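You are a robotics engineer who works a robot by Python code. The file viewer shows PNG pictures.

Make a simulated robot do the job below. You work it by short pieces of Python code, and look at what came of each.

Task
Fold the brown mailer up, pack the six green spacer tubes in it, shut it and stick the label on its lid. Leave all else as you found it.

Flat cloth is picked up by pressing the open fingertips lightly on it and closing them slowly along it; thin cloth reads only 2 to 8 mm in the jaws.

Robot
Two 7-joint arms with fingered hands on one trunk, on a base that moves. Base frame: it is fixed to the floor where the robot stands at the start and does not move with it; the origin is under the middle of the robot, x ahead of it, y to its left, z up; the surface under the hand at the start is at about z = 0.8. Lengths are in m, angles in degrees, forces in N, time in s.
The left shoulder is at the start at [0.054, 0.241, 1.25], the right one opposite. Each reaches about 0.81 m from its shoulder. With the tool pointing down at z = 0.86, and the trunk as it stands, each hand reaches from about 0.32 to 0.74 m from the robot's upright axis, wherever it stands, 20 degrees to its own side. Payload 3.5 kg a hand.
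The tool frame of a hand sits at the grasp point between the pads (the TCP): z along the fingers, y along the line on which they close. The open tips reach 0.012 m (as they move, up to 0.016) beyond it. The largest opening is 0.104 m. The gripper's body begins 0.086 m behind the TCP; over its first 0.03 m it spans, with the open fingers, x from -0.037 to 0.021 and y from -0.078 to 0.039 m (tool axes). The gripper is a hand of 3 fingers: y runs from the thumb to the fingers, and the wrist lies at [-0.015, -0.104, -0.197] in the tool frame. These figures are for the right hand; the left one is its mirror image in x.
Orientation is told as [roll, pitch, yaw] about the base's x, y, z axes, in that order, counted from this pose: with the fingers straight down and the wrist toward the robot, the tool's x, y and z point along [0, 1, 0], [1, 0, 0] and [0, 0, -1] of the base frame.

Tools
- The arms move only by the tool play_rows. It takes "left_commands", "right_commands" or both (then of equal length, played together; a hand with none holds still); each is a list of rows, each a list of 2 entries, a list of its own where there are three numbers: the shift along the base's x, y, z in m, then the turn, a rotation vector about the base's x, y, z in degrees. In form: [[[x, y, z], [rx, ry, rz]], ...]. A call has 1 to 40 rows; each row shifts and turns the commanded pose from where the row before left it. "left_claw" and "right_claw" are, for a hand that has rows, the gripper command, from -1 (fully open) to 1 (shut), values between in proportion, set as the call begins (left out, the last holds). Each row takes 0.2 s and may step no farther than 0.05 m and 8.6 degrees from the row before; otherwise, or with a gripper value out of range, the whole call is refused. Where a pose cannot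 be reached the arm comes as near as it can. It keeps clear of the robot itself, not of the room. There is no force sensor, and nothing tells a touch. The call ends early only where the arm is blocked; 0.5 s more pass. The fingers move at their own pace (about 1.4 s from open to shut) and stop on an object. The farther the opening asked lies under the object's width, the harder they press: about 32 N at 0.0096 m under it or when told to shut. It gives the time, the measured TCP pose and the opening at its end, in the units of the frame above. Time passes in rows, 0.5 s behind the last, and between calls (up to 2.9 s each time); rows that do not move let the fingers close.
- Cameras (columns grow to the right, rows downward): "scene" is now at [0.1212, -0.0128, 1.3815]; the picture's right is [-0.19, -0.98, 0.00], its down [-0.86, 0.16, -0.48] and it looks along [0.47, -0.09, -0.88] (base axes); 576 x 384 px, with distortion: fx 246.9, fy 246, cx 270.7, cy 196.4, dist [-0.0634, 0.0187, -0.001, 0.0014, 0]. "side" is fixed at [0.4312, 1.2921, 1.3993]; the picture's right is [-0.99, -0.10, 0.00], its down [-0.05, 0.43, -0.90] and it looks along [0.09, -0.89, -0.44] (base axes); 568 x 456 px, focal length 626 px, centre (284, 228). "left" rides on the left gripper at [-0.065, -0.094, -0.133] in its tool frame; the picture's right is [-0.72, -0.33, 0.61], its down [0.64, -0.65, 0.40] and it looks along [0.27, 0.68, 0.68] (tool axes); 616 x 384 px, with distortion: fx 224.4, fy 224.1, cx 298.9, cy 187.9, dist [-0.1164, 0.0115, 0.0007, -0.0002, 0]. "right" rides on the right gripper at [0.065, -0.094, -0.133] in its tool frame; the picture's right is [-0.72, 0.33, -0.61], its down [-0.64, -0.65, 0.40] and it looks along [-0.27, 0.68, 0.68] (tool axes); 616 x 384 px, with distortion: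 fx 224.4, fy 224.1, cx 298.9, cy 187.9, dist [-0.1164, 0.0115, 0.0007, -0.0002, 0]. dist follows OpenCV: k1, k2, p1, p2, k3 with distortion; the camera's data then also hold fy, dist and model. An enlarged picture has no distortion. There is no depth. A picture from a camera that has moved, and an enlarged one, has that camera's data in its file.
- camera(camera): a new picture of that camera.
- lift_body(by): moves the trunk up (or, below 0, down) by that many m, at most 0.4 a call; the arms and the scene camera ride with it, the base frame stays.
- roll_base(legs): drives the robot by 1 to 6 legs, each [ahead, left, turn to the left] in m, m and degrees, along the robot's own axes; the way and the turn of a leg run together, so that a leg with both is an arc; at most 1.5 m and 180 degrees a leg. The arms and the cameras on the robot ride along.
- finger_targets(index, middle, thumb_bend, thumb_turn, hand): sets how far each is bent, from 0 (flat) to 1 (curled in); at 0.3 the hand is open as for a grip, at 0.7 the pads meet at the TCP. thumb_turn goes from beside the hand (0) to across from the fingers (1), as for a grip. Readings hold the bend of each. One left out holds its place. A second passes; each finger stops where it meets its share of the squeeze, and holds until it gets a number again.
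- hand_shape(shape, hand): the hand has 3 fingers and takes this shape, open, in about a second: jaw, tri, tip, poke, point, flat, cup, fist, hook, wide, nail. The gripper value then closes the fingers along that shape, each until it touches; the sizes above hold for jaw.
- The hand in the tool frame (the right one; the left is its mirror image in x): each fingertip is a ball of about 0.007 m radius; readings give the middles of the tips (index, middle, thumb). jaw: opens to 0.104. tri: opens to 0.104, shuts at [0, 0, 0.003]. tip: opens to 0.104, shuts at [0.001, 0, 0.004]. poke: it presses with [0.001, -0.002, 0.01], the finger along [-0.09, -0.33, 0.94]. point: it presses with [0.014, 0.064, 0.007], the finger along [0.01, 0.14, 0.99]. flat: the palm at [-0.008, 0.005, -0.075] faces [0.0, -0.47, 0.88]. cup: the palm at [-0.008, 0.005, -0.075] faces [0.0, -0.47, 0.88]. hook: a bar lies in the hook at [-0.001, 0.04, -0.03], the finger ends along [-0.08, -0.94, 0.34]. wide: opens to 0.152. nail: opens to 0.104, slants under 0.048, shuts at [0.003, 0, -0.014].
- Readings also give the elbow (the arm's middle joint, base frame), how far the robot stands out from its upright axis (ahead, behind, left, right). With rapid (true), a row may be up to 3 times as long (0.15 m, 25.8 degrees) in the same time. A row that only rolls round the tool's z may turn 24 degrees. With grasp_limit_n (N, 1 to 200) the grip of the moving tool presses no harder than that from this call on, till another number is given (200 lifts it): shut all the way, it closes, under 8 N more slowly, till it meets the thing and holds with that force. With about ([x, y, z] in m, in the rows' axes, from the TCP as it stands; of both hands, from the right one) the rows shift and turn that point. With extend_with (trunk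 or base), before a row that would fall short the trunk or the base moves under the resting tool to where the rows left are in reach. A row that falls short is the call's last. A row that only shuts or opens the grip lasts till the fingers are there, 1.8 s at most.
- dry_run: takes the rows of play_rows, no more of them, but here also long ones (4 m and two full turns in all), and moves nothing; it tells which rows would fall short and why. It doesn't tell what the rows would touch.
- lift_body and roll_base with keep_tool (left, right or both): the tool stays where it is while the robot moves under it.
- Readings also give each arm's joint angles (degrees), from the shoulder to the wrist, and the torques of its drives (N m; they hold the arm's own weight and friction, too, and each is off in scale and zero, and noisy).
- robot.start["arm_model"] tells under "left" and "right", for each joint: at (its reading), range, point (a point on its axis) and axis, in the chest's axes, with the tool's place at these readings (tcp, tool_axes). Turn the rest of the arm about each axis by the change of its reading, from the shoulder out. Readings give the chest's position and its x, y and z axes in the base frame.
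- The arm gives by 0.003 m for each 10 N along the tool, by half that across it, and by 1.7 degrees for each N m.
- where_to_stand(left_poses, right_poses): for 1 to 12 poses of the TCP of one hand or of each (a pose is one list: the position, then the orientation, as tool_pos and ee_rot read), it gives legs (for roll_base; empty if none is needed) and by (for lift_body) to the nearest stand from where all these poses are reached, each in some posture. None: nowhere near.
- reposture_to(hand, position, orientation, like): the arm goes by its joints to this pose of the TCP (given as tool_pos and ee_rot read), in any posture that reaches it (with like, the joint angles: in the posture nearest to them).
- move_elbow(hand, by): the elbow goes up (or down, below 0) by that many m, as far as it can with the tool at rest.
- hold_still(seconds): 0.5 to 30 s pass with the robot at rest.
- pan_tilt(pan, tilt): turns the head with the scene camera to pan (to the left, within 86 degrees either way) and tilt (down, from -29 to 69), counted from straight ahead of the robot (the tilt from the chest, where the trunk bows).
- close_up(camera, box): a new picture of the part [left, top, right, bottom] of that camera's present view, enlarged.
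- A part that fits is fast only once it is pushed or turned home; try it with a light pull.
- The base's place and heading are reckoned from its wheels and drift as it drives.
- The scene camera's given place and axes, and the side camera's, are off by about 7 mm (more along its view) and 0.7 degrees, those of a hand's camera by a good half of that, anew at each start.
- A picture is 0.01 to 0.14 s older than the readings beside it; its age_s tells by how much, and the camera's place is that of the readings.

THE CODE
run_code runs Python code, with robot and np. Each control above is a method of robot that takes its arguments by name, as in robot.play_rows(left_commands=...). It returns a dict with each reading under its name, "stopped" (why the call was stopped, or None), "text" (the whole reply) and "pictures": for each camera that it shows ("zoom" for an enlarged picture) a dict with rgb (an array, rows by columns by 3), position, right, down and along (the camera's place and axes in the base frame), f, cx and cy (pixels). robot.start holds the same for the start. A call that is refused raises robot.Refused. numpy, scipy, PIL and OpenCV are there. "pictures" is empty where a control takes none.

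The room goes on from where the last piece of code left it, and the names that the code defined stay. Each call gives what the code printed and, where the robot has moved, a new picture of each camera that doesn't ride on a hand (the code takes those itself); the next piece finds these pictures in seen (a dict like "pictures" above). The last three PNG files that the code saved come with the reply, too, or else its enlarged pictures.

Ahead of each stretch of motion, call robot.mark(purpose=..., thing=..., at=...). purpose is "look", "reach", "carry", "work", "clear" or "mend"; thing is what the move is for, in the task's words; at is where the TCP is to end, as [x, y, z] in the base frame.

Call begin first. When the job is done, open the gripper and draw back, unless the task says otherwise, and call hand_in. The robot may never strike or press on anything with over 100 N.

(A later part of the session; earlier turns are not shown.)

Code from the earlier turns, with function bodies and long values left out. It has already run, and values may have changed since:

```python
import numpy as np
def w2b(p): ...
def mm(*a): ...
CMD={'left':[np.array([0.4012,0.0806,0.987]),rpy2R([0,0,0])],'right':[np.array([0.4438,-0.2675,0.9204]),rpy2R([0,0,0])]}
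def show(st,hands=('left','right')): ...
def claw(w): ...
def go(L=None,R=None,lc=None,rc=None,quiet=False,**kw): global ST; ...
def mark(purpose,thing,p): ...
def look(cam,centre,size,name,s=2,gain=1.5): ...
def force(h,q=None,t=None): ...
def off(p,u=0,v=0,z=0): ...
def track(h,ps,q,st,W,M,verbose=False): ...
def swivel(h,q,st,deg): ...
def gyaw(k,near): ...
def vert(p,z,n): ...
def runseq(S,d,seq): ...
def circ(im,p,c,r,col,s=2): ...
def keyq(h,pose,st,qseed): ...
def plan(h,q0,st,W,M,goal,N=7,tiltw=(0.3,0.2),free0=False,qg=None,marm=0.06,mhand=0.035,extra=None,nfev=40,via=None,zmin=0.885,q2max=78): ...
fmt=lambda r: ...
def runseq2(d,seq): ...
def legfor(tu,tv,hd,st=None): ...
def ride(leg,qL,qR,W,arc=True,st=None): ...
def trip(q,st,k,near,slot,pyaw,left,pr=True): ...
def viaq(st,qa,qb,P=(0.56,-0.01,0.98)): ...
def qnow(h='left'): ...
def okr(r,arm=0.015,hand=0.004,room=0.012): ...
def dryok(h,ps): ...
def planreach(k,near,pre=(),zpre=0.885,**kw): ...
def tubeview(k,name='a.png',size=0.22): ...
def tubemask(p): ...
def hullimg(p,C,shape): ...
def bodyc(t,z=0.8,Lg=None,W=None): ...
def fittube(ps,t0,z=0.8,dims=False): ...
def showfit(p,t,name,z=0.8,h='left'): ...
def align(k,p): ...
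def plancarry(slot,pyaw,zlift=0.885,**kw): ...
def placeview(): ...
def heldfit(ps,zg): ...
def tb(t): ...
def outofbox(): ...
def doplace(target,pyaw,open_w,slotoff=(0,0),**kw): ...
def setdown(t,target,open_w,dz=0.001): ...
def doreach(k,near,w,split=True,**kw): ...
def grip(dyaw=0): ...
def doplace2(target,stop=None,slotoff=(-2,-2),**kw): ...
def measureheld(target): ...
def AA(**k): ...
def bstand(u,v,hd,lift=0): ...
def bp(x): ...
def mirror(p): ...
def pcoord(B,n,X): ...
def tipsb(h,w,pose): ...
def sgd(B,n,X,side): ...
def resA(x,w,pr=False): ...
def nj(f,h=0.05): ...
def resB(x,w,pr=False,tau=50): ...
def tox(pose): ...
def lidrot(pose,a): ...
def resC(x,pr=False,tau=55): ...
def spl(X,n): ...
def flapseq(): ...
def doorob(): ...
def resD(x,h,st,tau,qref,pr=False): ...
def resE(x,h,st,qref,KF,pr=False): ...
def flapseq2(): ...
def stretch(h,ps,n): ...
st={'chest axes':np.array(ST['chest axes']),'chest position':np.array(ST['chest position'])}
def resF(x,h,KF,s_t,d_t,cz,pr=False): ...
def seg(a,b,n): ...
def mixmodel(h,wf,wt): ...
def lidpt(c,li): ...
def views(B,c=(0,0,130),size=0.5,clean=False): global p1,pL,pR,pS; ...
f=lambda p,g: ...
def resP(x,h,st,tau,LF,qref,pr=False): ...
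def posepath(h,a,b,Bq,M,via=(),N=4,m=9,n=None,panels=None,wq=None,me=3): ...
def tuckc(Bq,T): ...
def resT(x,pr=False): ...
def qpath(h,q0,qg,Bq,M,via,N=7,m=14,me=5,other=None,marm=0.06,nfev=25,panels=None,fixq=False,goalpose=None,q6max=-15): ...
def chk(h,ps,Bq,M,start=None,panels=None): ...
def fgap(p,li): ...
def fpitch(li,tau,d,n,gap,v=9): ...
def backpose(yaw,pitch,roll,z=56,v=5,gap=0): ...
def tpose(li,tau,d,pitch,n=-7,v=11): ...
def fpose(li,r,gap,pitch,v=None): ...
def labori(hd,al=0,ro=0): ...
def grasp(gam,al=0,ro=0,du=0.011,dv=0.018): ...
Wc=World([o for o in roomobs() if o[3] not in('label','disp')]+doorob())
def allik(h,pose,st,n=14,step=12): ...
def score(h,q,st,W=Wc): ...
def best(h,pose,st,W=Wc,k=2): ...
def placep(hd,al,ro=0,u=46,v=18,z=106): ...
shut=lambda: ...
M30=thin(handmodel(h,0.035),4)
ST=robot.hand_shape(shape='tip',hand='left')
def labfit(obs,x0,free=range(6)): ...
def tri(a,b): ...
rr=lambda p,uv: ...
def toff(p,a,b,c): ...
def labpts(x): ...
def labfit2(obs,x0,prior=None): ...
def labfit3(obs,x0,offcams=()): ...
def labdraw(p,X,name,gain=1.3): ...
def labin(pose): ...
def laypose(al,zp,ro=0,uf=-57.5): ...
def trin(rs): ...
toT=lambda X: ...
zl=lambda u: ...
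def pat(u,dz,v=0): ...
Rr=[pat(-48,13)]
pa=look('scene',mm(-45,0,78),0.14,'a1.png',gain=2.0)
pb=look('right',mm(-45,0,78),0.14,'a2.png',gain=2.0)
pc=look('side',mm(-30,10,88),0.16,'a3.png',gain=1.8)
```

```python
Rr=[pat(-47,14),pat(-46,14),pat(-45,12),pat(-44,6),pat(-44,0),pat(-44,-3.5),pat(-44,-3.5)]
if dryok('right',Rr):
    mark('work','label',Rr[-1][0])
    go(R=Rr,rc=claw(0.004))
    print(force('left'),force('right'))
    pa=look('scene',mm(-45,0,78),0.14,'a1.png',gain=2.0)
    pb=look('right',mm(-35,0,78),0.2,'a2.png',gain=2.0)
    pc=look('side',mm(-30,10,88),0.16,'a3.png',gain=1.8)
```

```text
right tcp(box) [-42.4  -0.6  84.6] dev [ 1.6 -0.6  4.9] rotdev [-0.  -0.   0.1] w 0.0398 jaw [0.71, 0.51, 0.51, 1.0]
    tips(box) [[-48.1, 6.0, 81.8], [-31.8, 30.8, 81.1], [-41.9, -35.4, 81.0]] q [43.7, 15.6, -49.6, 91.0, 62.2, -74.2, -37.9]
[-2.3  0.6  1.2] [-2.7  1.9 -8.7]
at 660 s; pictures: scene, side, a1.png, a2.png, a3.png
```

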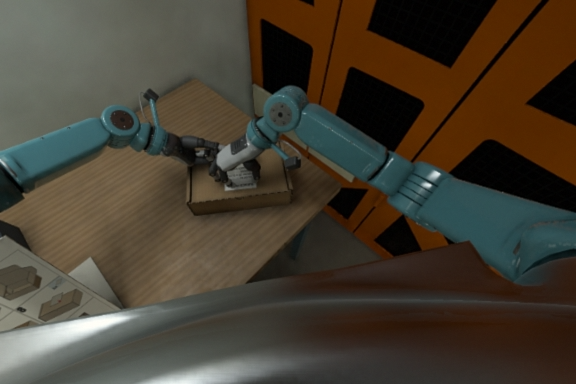

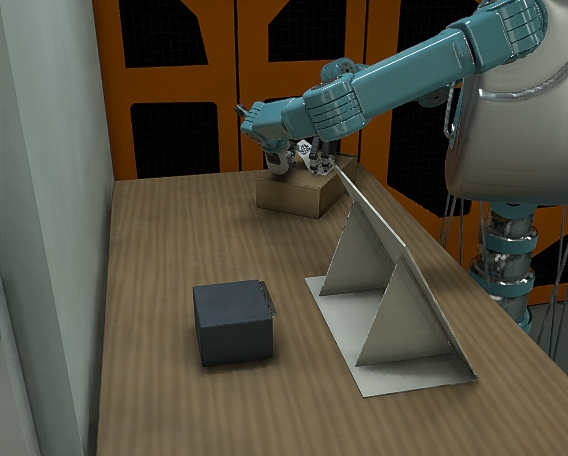

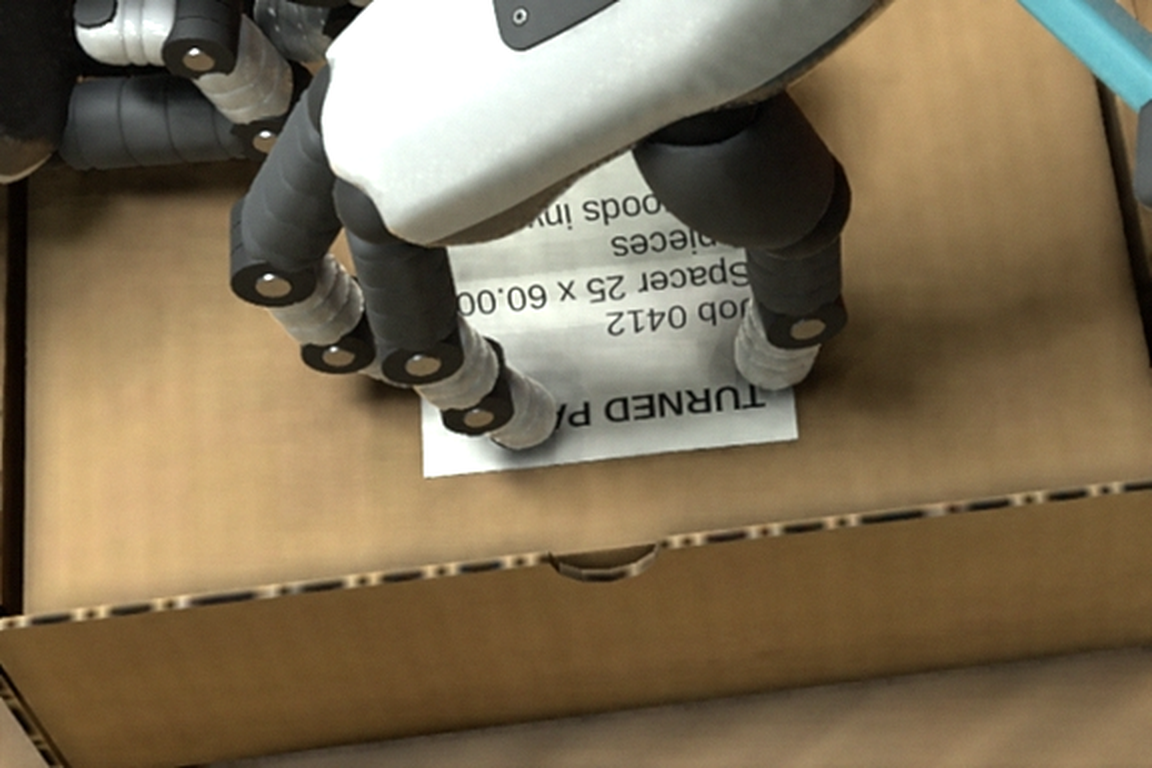

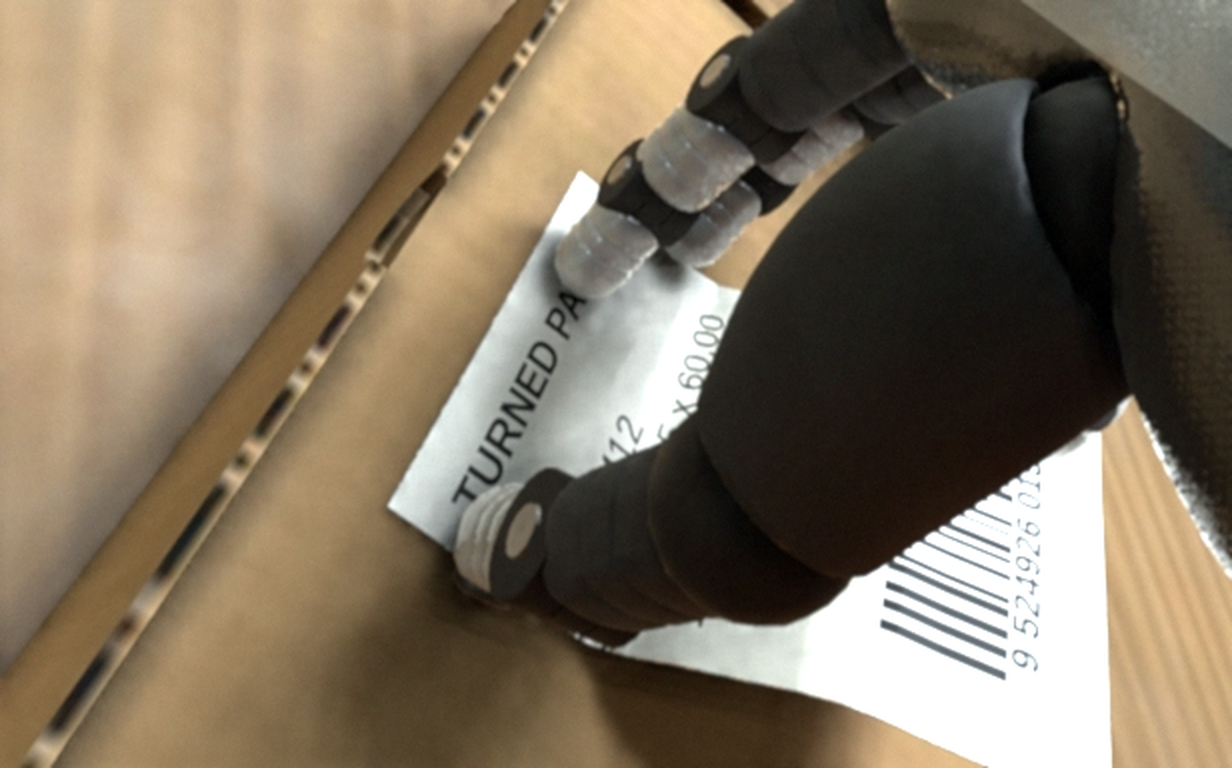

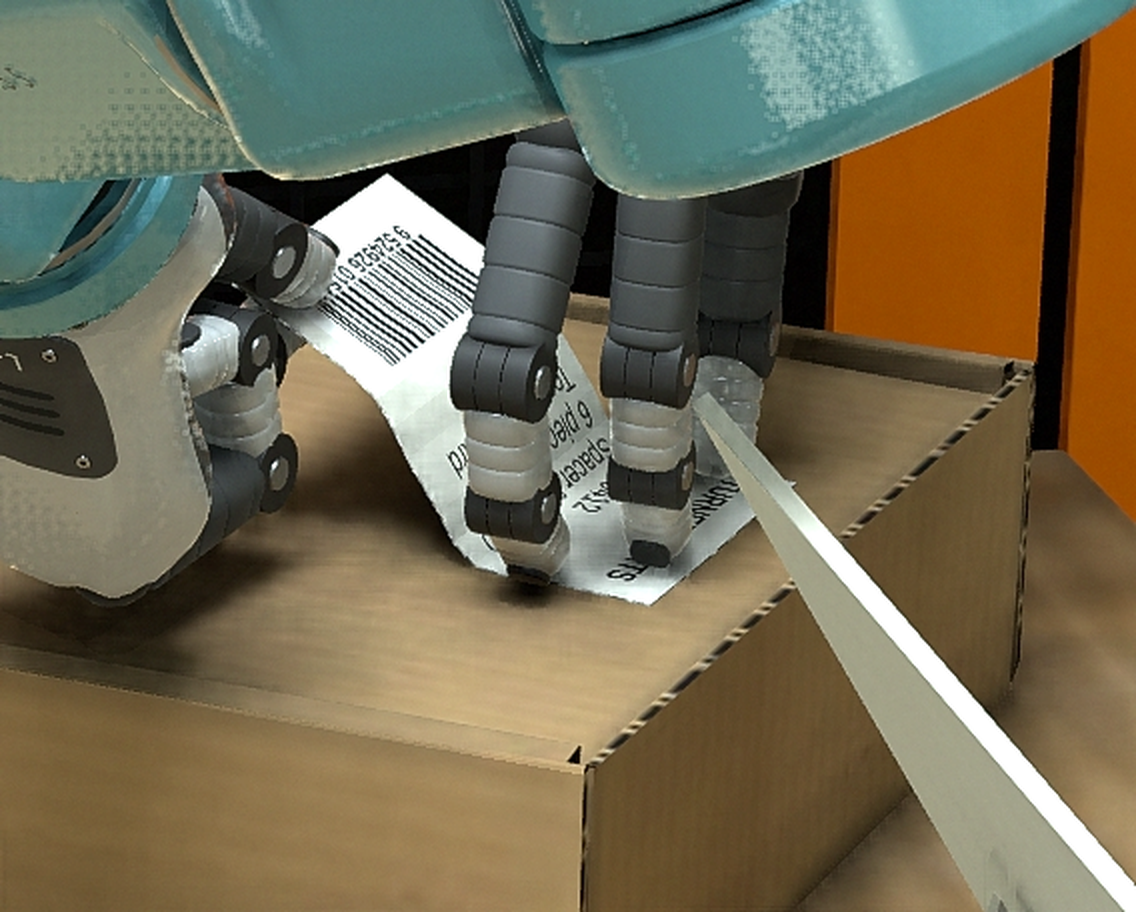

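```python
L0=tuple(CMD['left'])
q0=np.array(ST['left_joint angles'])
for name,ps in [('a',[off(L0,z=2),off(L0,z=4),off(L0,v=14,z=5,u=2),off(L0,v=36,z=12,u=6),off(L0,v=58,z=32,u=12),off(L0,v=76,z=62,u=17),off(L0,v=92,z=95,u=21),off(L0,v=104,z=125,u=24)]),
               ]:
    print(name,track('left',ps,q0,st,Wc,M30,verbose=True)[1])
    LW=ps
print(dryok('left',LW))
```

```text
[ 0.488 -0.297  0.921] [ 69.  33. -87.  74. 122. -49.  96.] e0.0 card 0.033 card 0.223
[ 0.488 -0.297  0.923] [ 69.  33. -87.  74. 122. -49.  97.] e0.0 card 0.034 card 0.223
[ 0.498 -0.287  0.924] [ 69.  34. -87.  73. 123. -50.  95.] e0.0 card 0.034 card 0.216
[ 0.514 -0.272  0.931] [ 69.  36. -86.  73. 124. -53.  93.] e0.1 card 0.037 card 0.207
[ 0.532 -0.259  0.951] [ 71.  39. -85.  73. 125. -57.  92.] e0.1 card 0.05 card 0.202
[ 0.547 -0.247  0.981] [ 74.  41. -84.  74. 126. -60.  93.] e0.1 card 0.069 card 0.202
[ 0.56  -0.237  1.014] [ 77.  44. -83.  75. 127. -64.  95.] e0.1 card 0.085 card 0.208
[ 0.57  -0.229  1.044] [ 80.  45. -82.  75. 128. -67.  97.] e0.1 card 0.099 card 0.218
a {'err': 0.09, 'arm': 0.033, 'hand': 0.202, 'room': 0.202, 'q4': 72.555, 'lim': 35.791, 'dq': 3.591, 'ka': 'card', 'kh': 'card', 'kr': 'card'}
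True
at 660 s; pictures: scene, side
```

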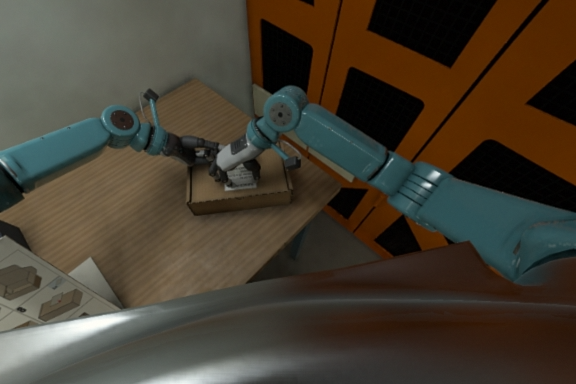

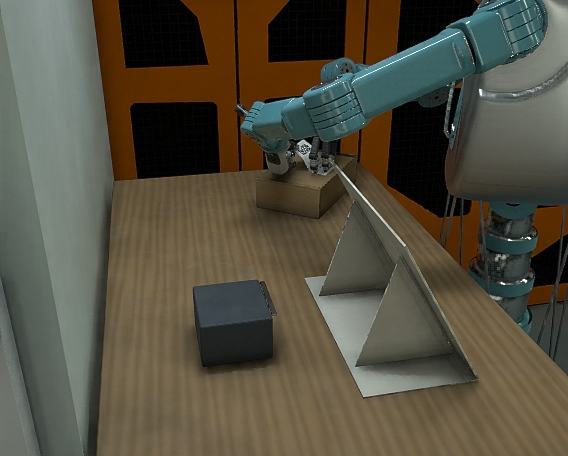

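```python
mark('clear','label',LW[3][0])
go(L=LW[:4],lc=claw(0.014))
show(ST,['right'])
print(force('left'),force('right'))
pa=look('scene',mm(0,0,78),0.25,'a1.png',gain=2.0)
pb=look('right',mm(0,0,78),0.3,'a2.png',gain=2.0)
pc=look('side',mm(0,10,88),0.2,'a3.png',gain=1.8)
```

```text
left tcp(box) [ 34.   59.5 129.9] dev [-0.2 -2.4 -0.8] rotdev [ 0.1 -0.1  0. ] w 0.0211 tip [0.61, 0.96, 0.64, 1.0]
    tips(box) [[35.2, 57.2, 111.6], [29.3, 111.7, 136.6], [32.0, 55.3, 143.2]] q [68.6, 36.0, -85.1, 72.0, 123.5, -53.4, 93.0]
right tcp(box) [-41.5   1.3  83.7] dev [2.5 1.3 4. ] rotdev [ 0.3 -0.3  0.2] w 0.0212 jaw [0.74, 0.6, 0.62, 1.0]
    tips(box) [[-46.6, -0.3, 85.0], [-30.7, 23.4, 84.0], [-41.4, -10.4, 83.8]] q [43.6, 15.4, -49.7, 90.8, 62.2, -73.7, -38.3]
[-3.8  3.8  1.7] [-4.  -3.2 -6.5]
at 662 s; pictures: scene, side, a1.png, a2.png, a3.png
```

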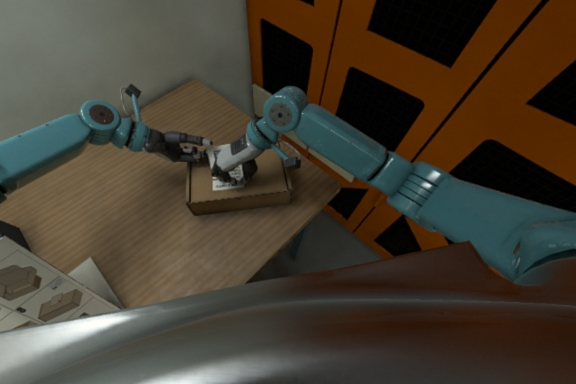

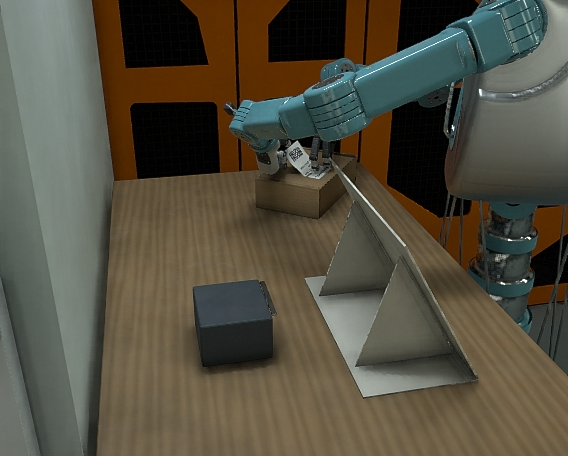

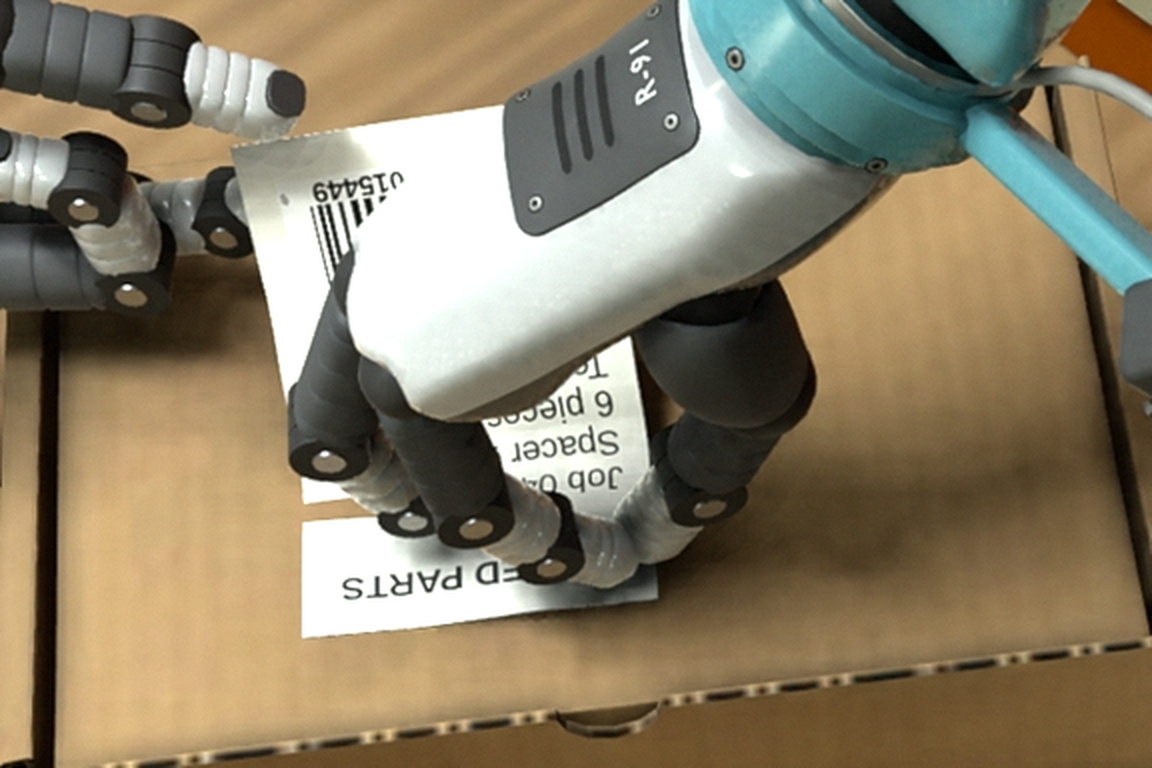

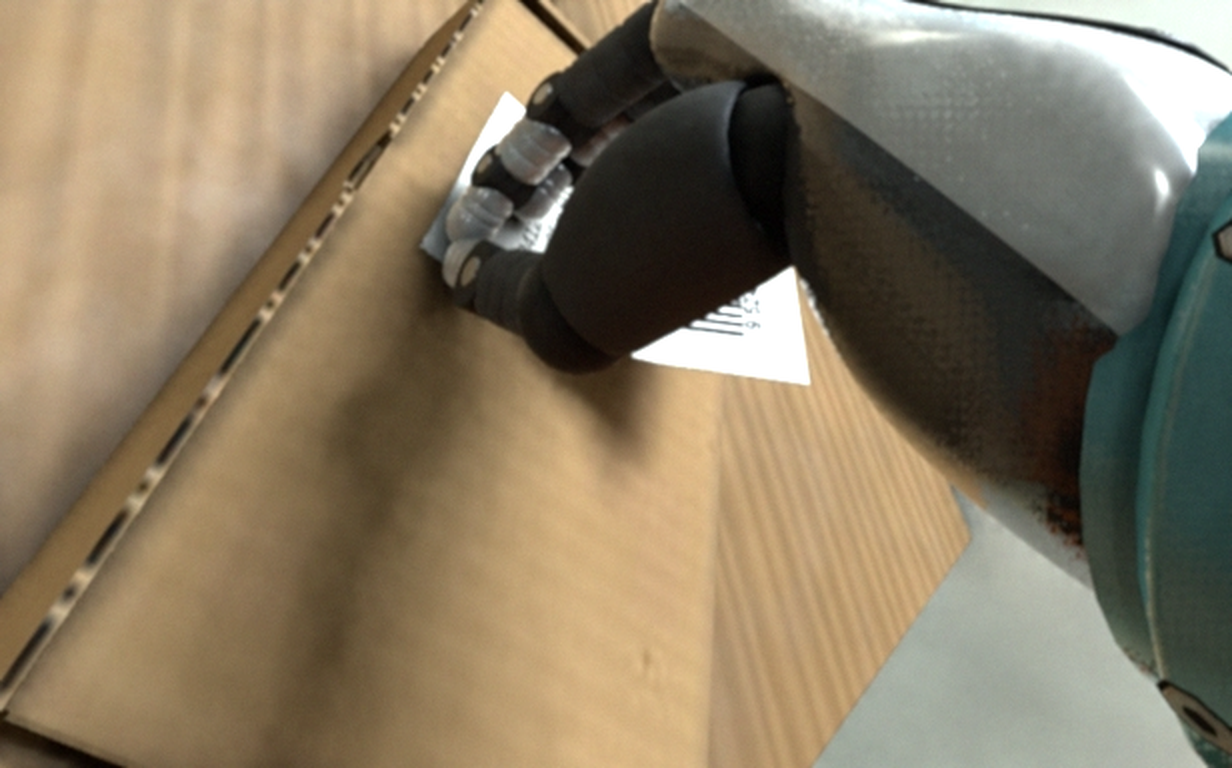

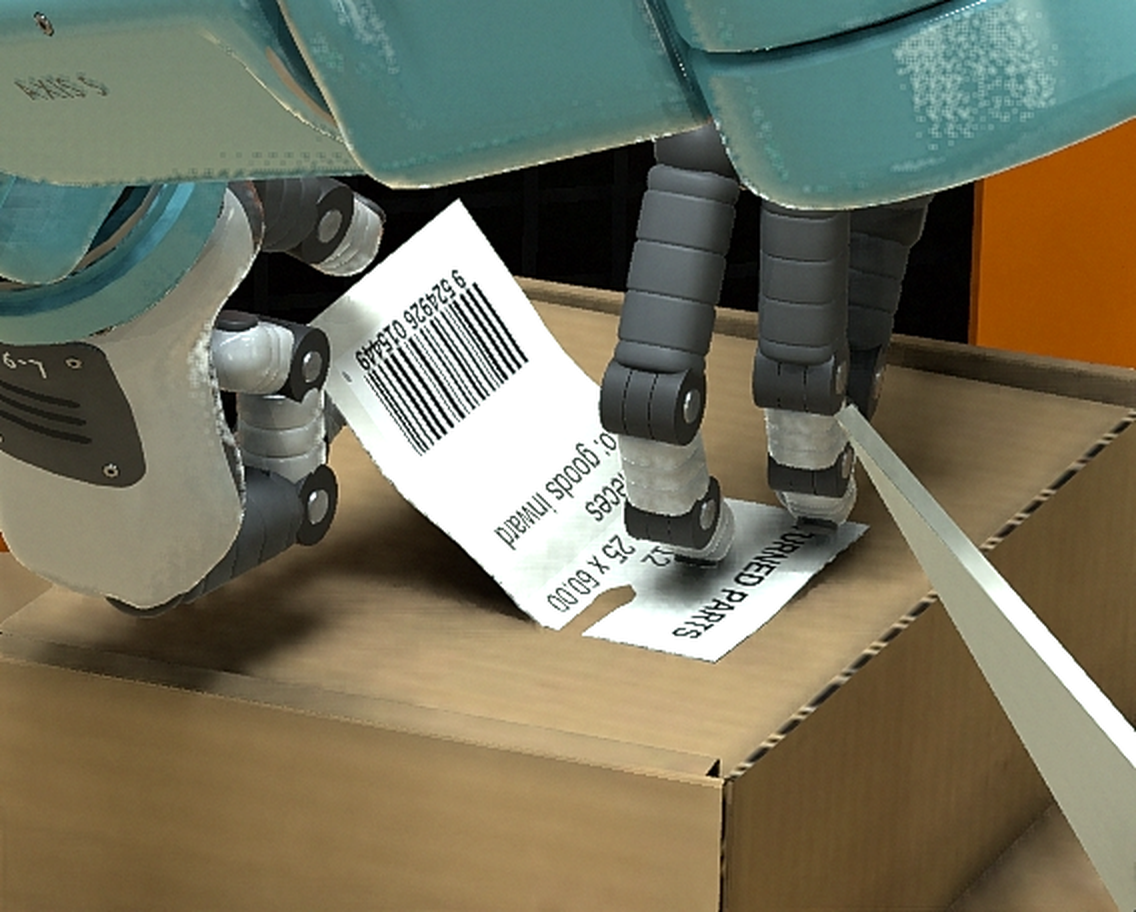

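```python
pl=look('left',mm(20,45,105),0.2,'a1.png',gain=1.6)
pa2=look('scene',mm(25,60,112),0.08,'a2.png',gain=1.5)
pc2=look('side',mm(-10,50,95),0.12,'a3.png',gain=1.3)
print(ST['text'])
```

```text
t: 661.4
left_tool_pos: [0.5726, -0.1004, 0.9299]
left_ee_rot: [-50.7, 83.5, 15.4]
left_gripper_width: 0.0211
left_shape: tip
left_bend: [0.61, 0.96, 0.64, 1.0]
left_fingertips: [[0.0002, 0.0181, 0.0035], [0.0084, -0.0037, -0.052], [0.0004, -0.0137, 0.0034]]
left_joint angles: [68.6, 36.0, -85.1, 72.0, 123.5, -53.4, 93.0]
left_joint torques: [11.42, 2.98, 3.68, 0.52, 0.28, 0.12, -0.18]
left_elbow: [0.4501, 0.2807, 1.1368]
right_tool_pos: [0.4821, -0.1304, 0.8837]
right_ee_rot: [-0.2, -1.6, 71.4]
right_gripper_width: 0.0212
right_shape: jaw
right_bend: [0.74, 0.6, 0.62, 1.0]
right_fingertips: [[0.0051, -0.0015, -0.0014], [-0.0111, 0.022, 0.0004], [0.0, -0.0117, -0.0004]]
right_joint angles: [43.6, 15.4, -49.7, 90.8, 62.2, -73.7, -38.3]
right_joint torques: [7.78, 1.1, 1.93, 3.05, -0.06, -0.46, -0.07]
right_elbow: [0.2248, -0.3759, 1.0276]
left joints allow a turn about the tool's z of: [130.0, -40.0]
trunk travel left (down, up): [-0.347, 0.407]
robot x, y, heading: [0.0661, -0.0175, -16.2]
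stands out: [0.604, 0.24, 0.461, 0.372]
chest position: [0.0945, -0.0277, 1.2529]
chest axes: [[0.956, -0.2783, -0.0928], [0.2795, 0.9601, 0.0002], [0.0891, -0.0262, 0.9957]]
head pan, tilt: [-10.7, 61.4]
at 662 s; pictures: a1.png, a2.png, a3.png
```

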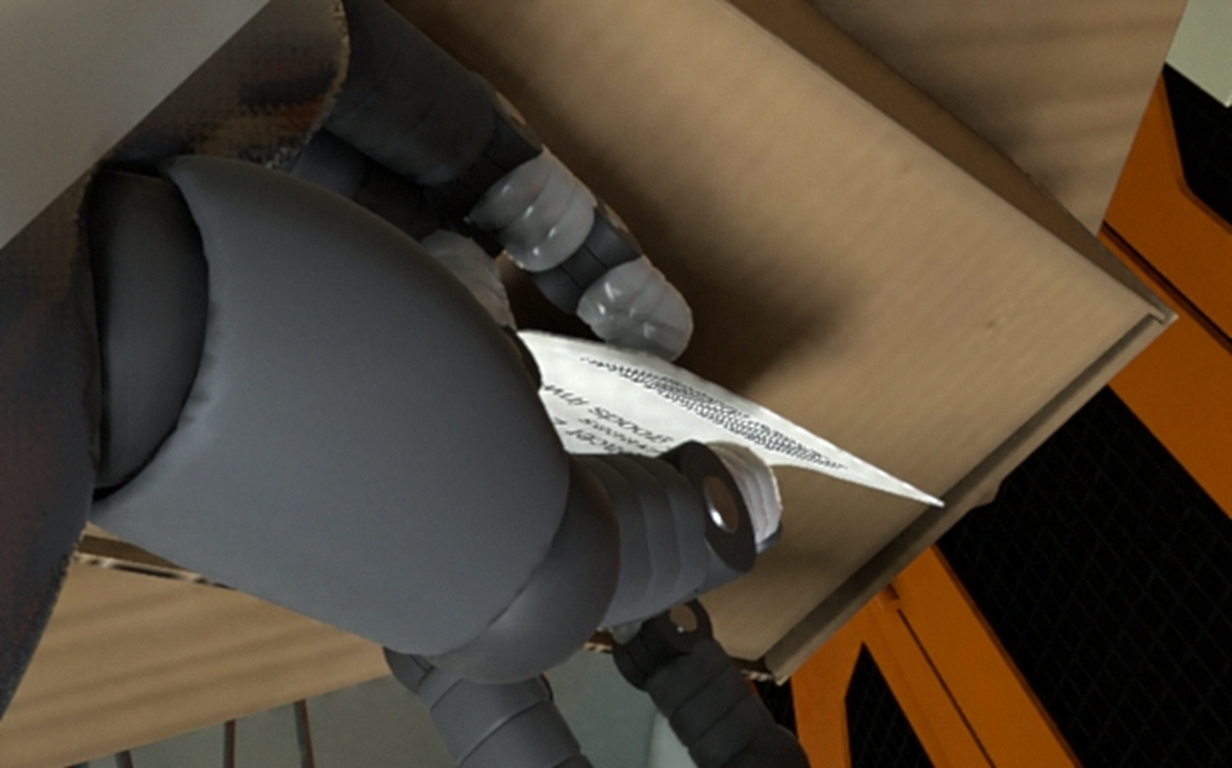

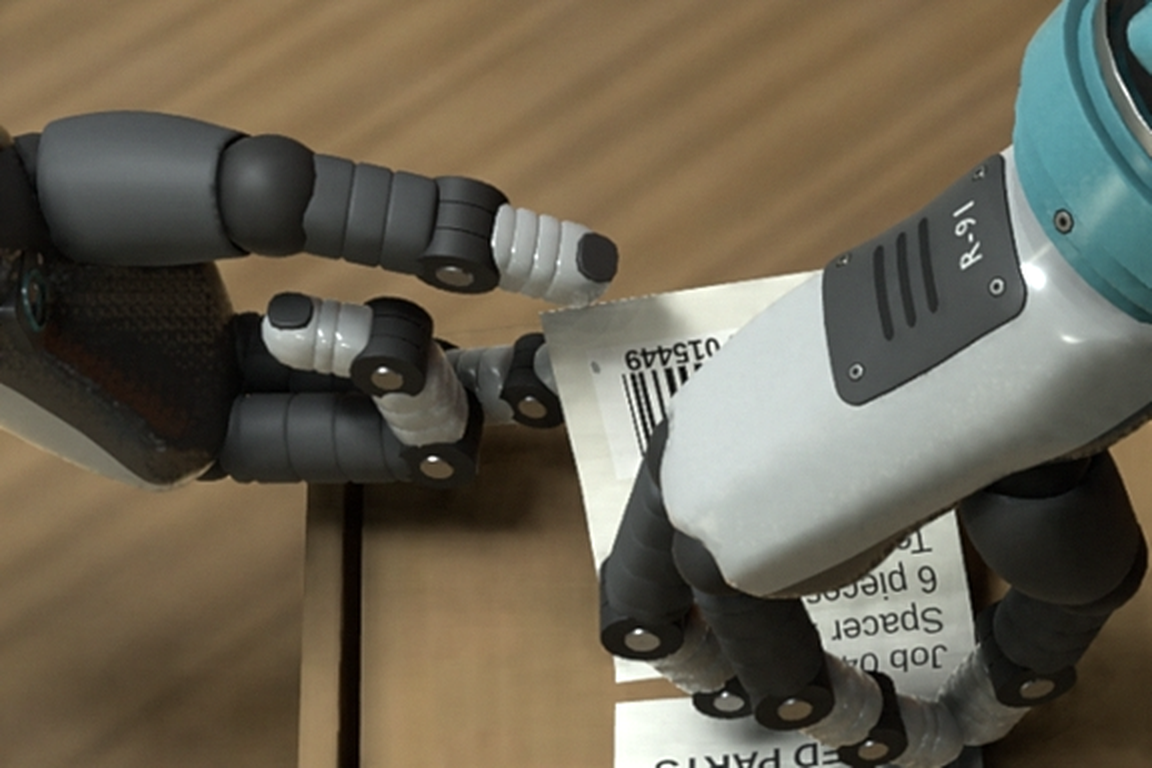

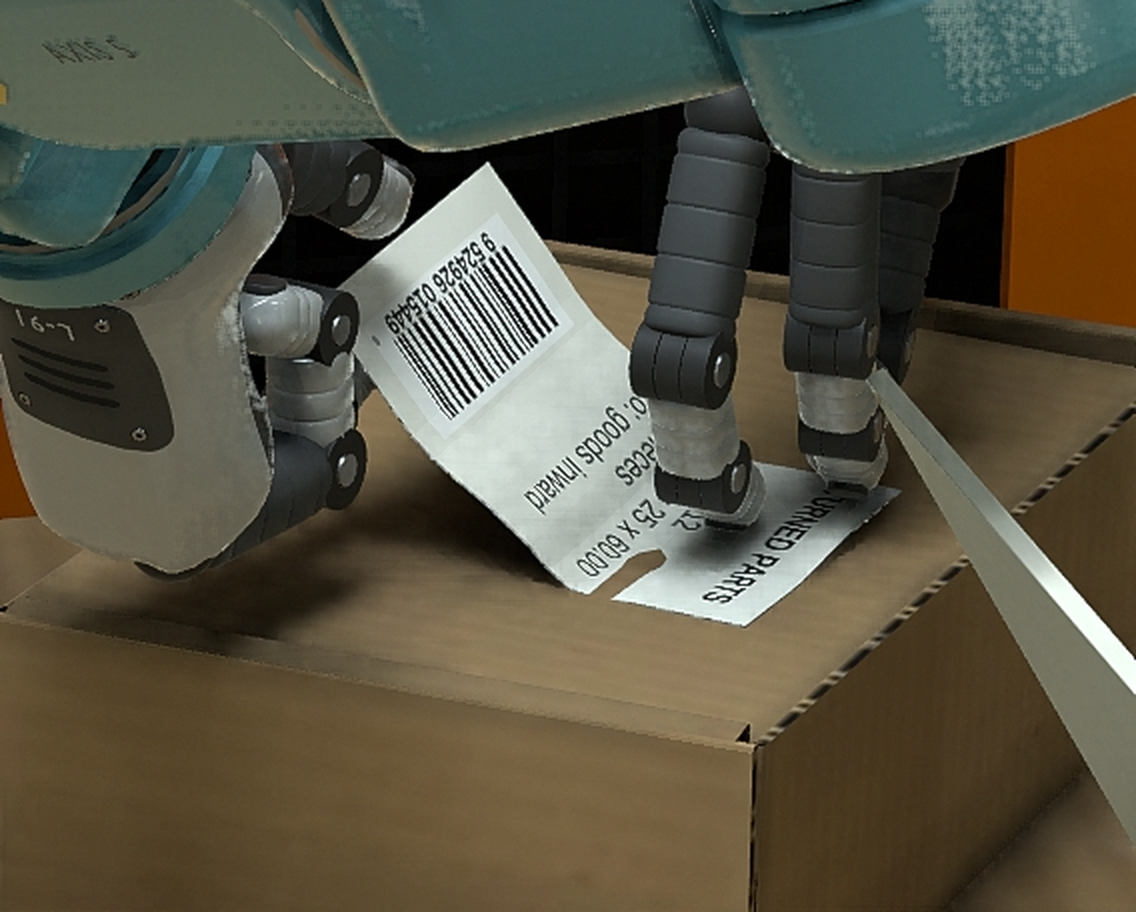

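```python
def onz(p,uv,z):
    o,d=rr(p,uv); t=(0.8+z/1000-o[2])/d[2]; return (w2b(o+t*d)*1000).round(1)
X,e=trin([rr(pa,(657,599)),rr(pc,(868,527)),rr(pb,(420,245))]); print('farR',X.round(1),e,round(X[2]-zl(X[0]),1))
X,e=trin([rr(pa,(303,637)),rr(pc,(717,660)),rr(pb,(507,92))]); print('farL',X.round(1),e,round(X[2]-zl(X[0]),1))
X,e=trin([rr(pa,(303,522)),rr(pc,(583,635))]); print('slitL',X.round(1),e,round(X[2]-zl(X[0]),1))
X,e=trin([rr(pa,(304,503)),rr(pc,(557,629))]); print('slitL2',X.round(1),e,round(X[2]-zl(X[0]),1))
X,e=trin([rr(pb,(809,385)),rr(pc,(459,200)),rr(pl,(942,504))]); print('nearR',X.round(1),e)
X,e=trin([rr(pa,(232,146)),rr(pl,(517,332))]); print('nearL',X.round(1),e)
X,e=trin([rr(pa,(285,200)),rr(pc,(347,377))]); print('dot',X.round(1),e)
p4=look('scene',mm(-40,10,75),0.06,'a1.png',gain=2.0)
p5=look('right',mm(-42,5,75),0.08,'a2.png',gain=2.0)
p6=look('side',mm(-40,15,78),0.06,'a3.png',gain=1.6)
```

```text
farR [-55.4 -10.8  75.2] [0.8, 0.3, 0.8] 3.3
farL [-53.2  64.3  72.9] [0.8, 0.7, 0.4] 1.0
slitL [-24.2  63.2  72.7] [0.7, 0.7] 0.0
slitL2 [-18.9  63.   72.7] [0.3, 0.3] -0.1
nearR [ 35.3  -9.  132. ] [1.0, 0.5, 1.4]
nearL [ 33.4  73.3 121.4] [9.2, 9.2]
dot [ 29.5  57.  115.4] [0.3, 0.3]
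at 662 s; pictures: a1.png, a2.png, a3.png
```

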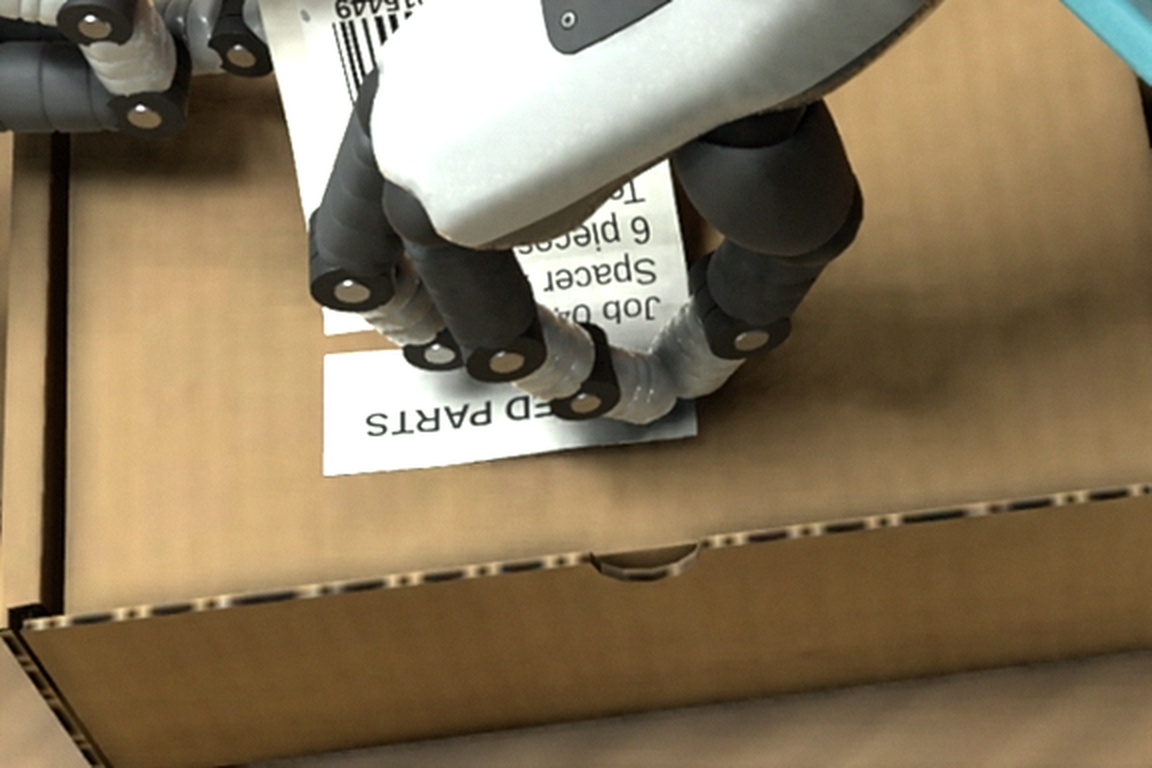

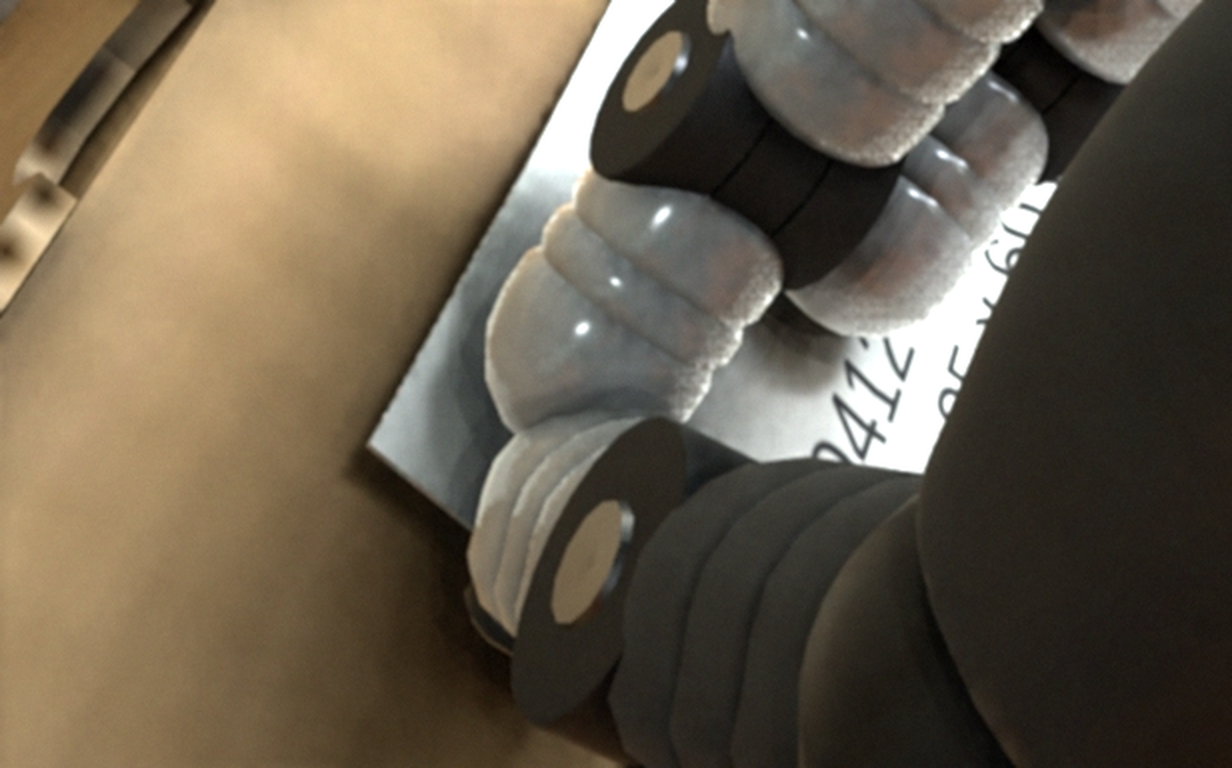

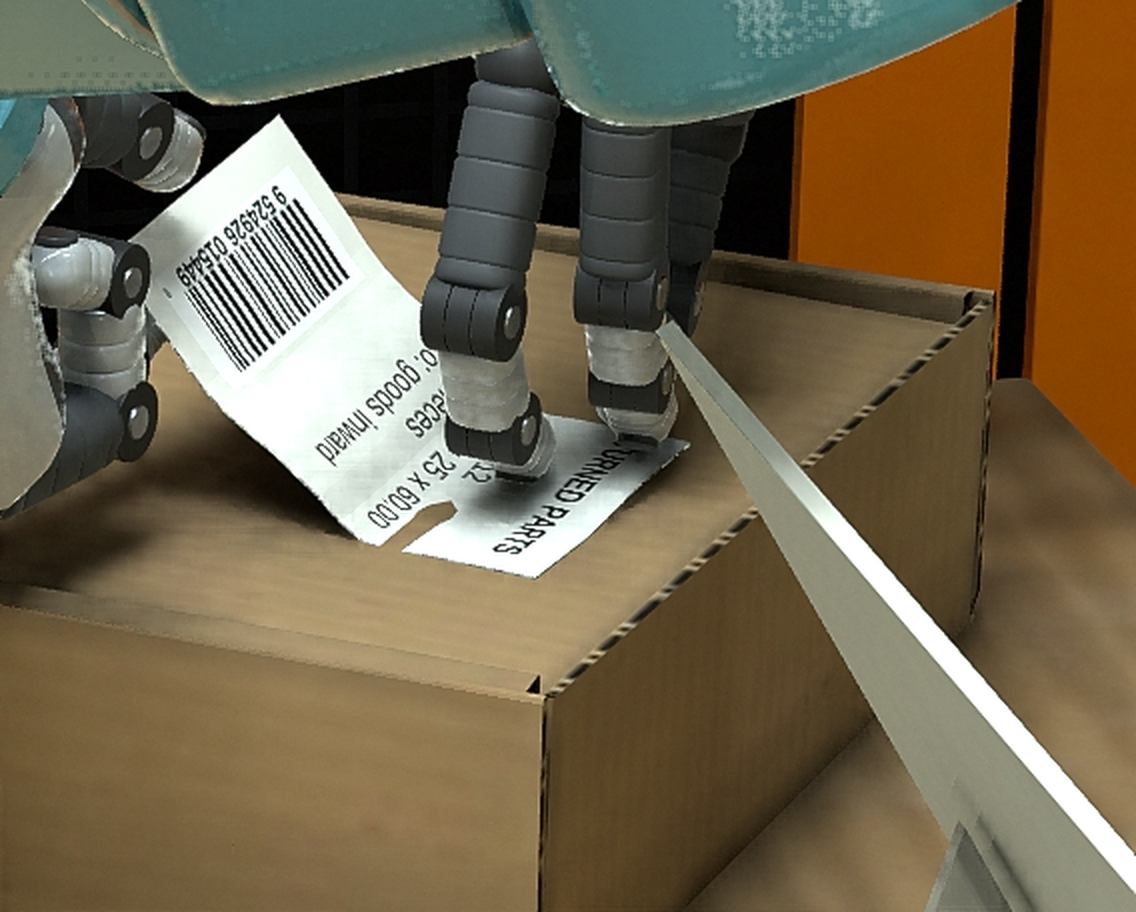

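```python
L1=tuple(CMD['left'])
Ll=[off(L1,u=4,v=9,z=1),off(L1,u=8,v=22,z=6)]
print(track('left',Ll,np.array(ST['left_joint angles']),st,Wc,M30)[1])
if dryok('left',Ll):
    mark('clear','label',Ll[-1][0])
    go(L=Ll)
    show(ST,['right'])
    print(force('left'),force('right'))
    pa=look('scene',mm(0,20,78),0.25,'a1.png',gain=1.8)
    pl=look('left',mm(20,45,90),0.25,'a2.png',gain=1.6)
    pc=look('side',mm(0,20,88),0.2,'a3.png',gain=1.5)
```

```text
{'err': 0.031, 'arm': 0.037, 'hand': 0.203, 'room': 0.203, 'q4': 69.742, 'lim': 38.827, 'dq': 1.952, 'ka': 'card', 'kh': 'card', 'kr': 'card'}
left tcp(box) [ 42.1  84.4 136.2] dev [-0.   0.4 -0.5] rotdev [ 0.2 -0.  -0.2] w 0.0157 tip [0.63, 0.93, 0.63, 1.0]
    tips(box) [[43.4, 81.6, 121.1], [36.6, 131.1, 142.5], [40.4, 80.8, 150.7]] q [70.2, 37.6, -85.6, 69.7, 126.4, -56.3, 89.8]
right tcp(box) [-43.   -1.2  81.9] dev [ 1.  -1.2  2.2] rotdev [-0.2  0.2  0. ] w 0.009 jaw [0.73, 0.7, 0.65, 1.0]
    tips(box) [[-48.9, -1.8, 80.8], [-31.5, 8.0, 81.0], [-42.2, -9.3, 81.1]] q [43.6, 15.5, -49.8, 90.9, 62.1, -74.2, -37.8]
[-4.2  1.1  1.8] [-1.2  0.8 -4.7]
at 662 s; pictures: scene, side, a1.png, a2.png, a3.png
```

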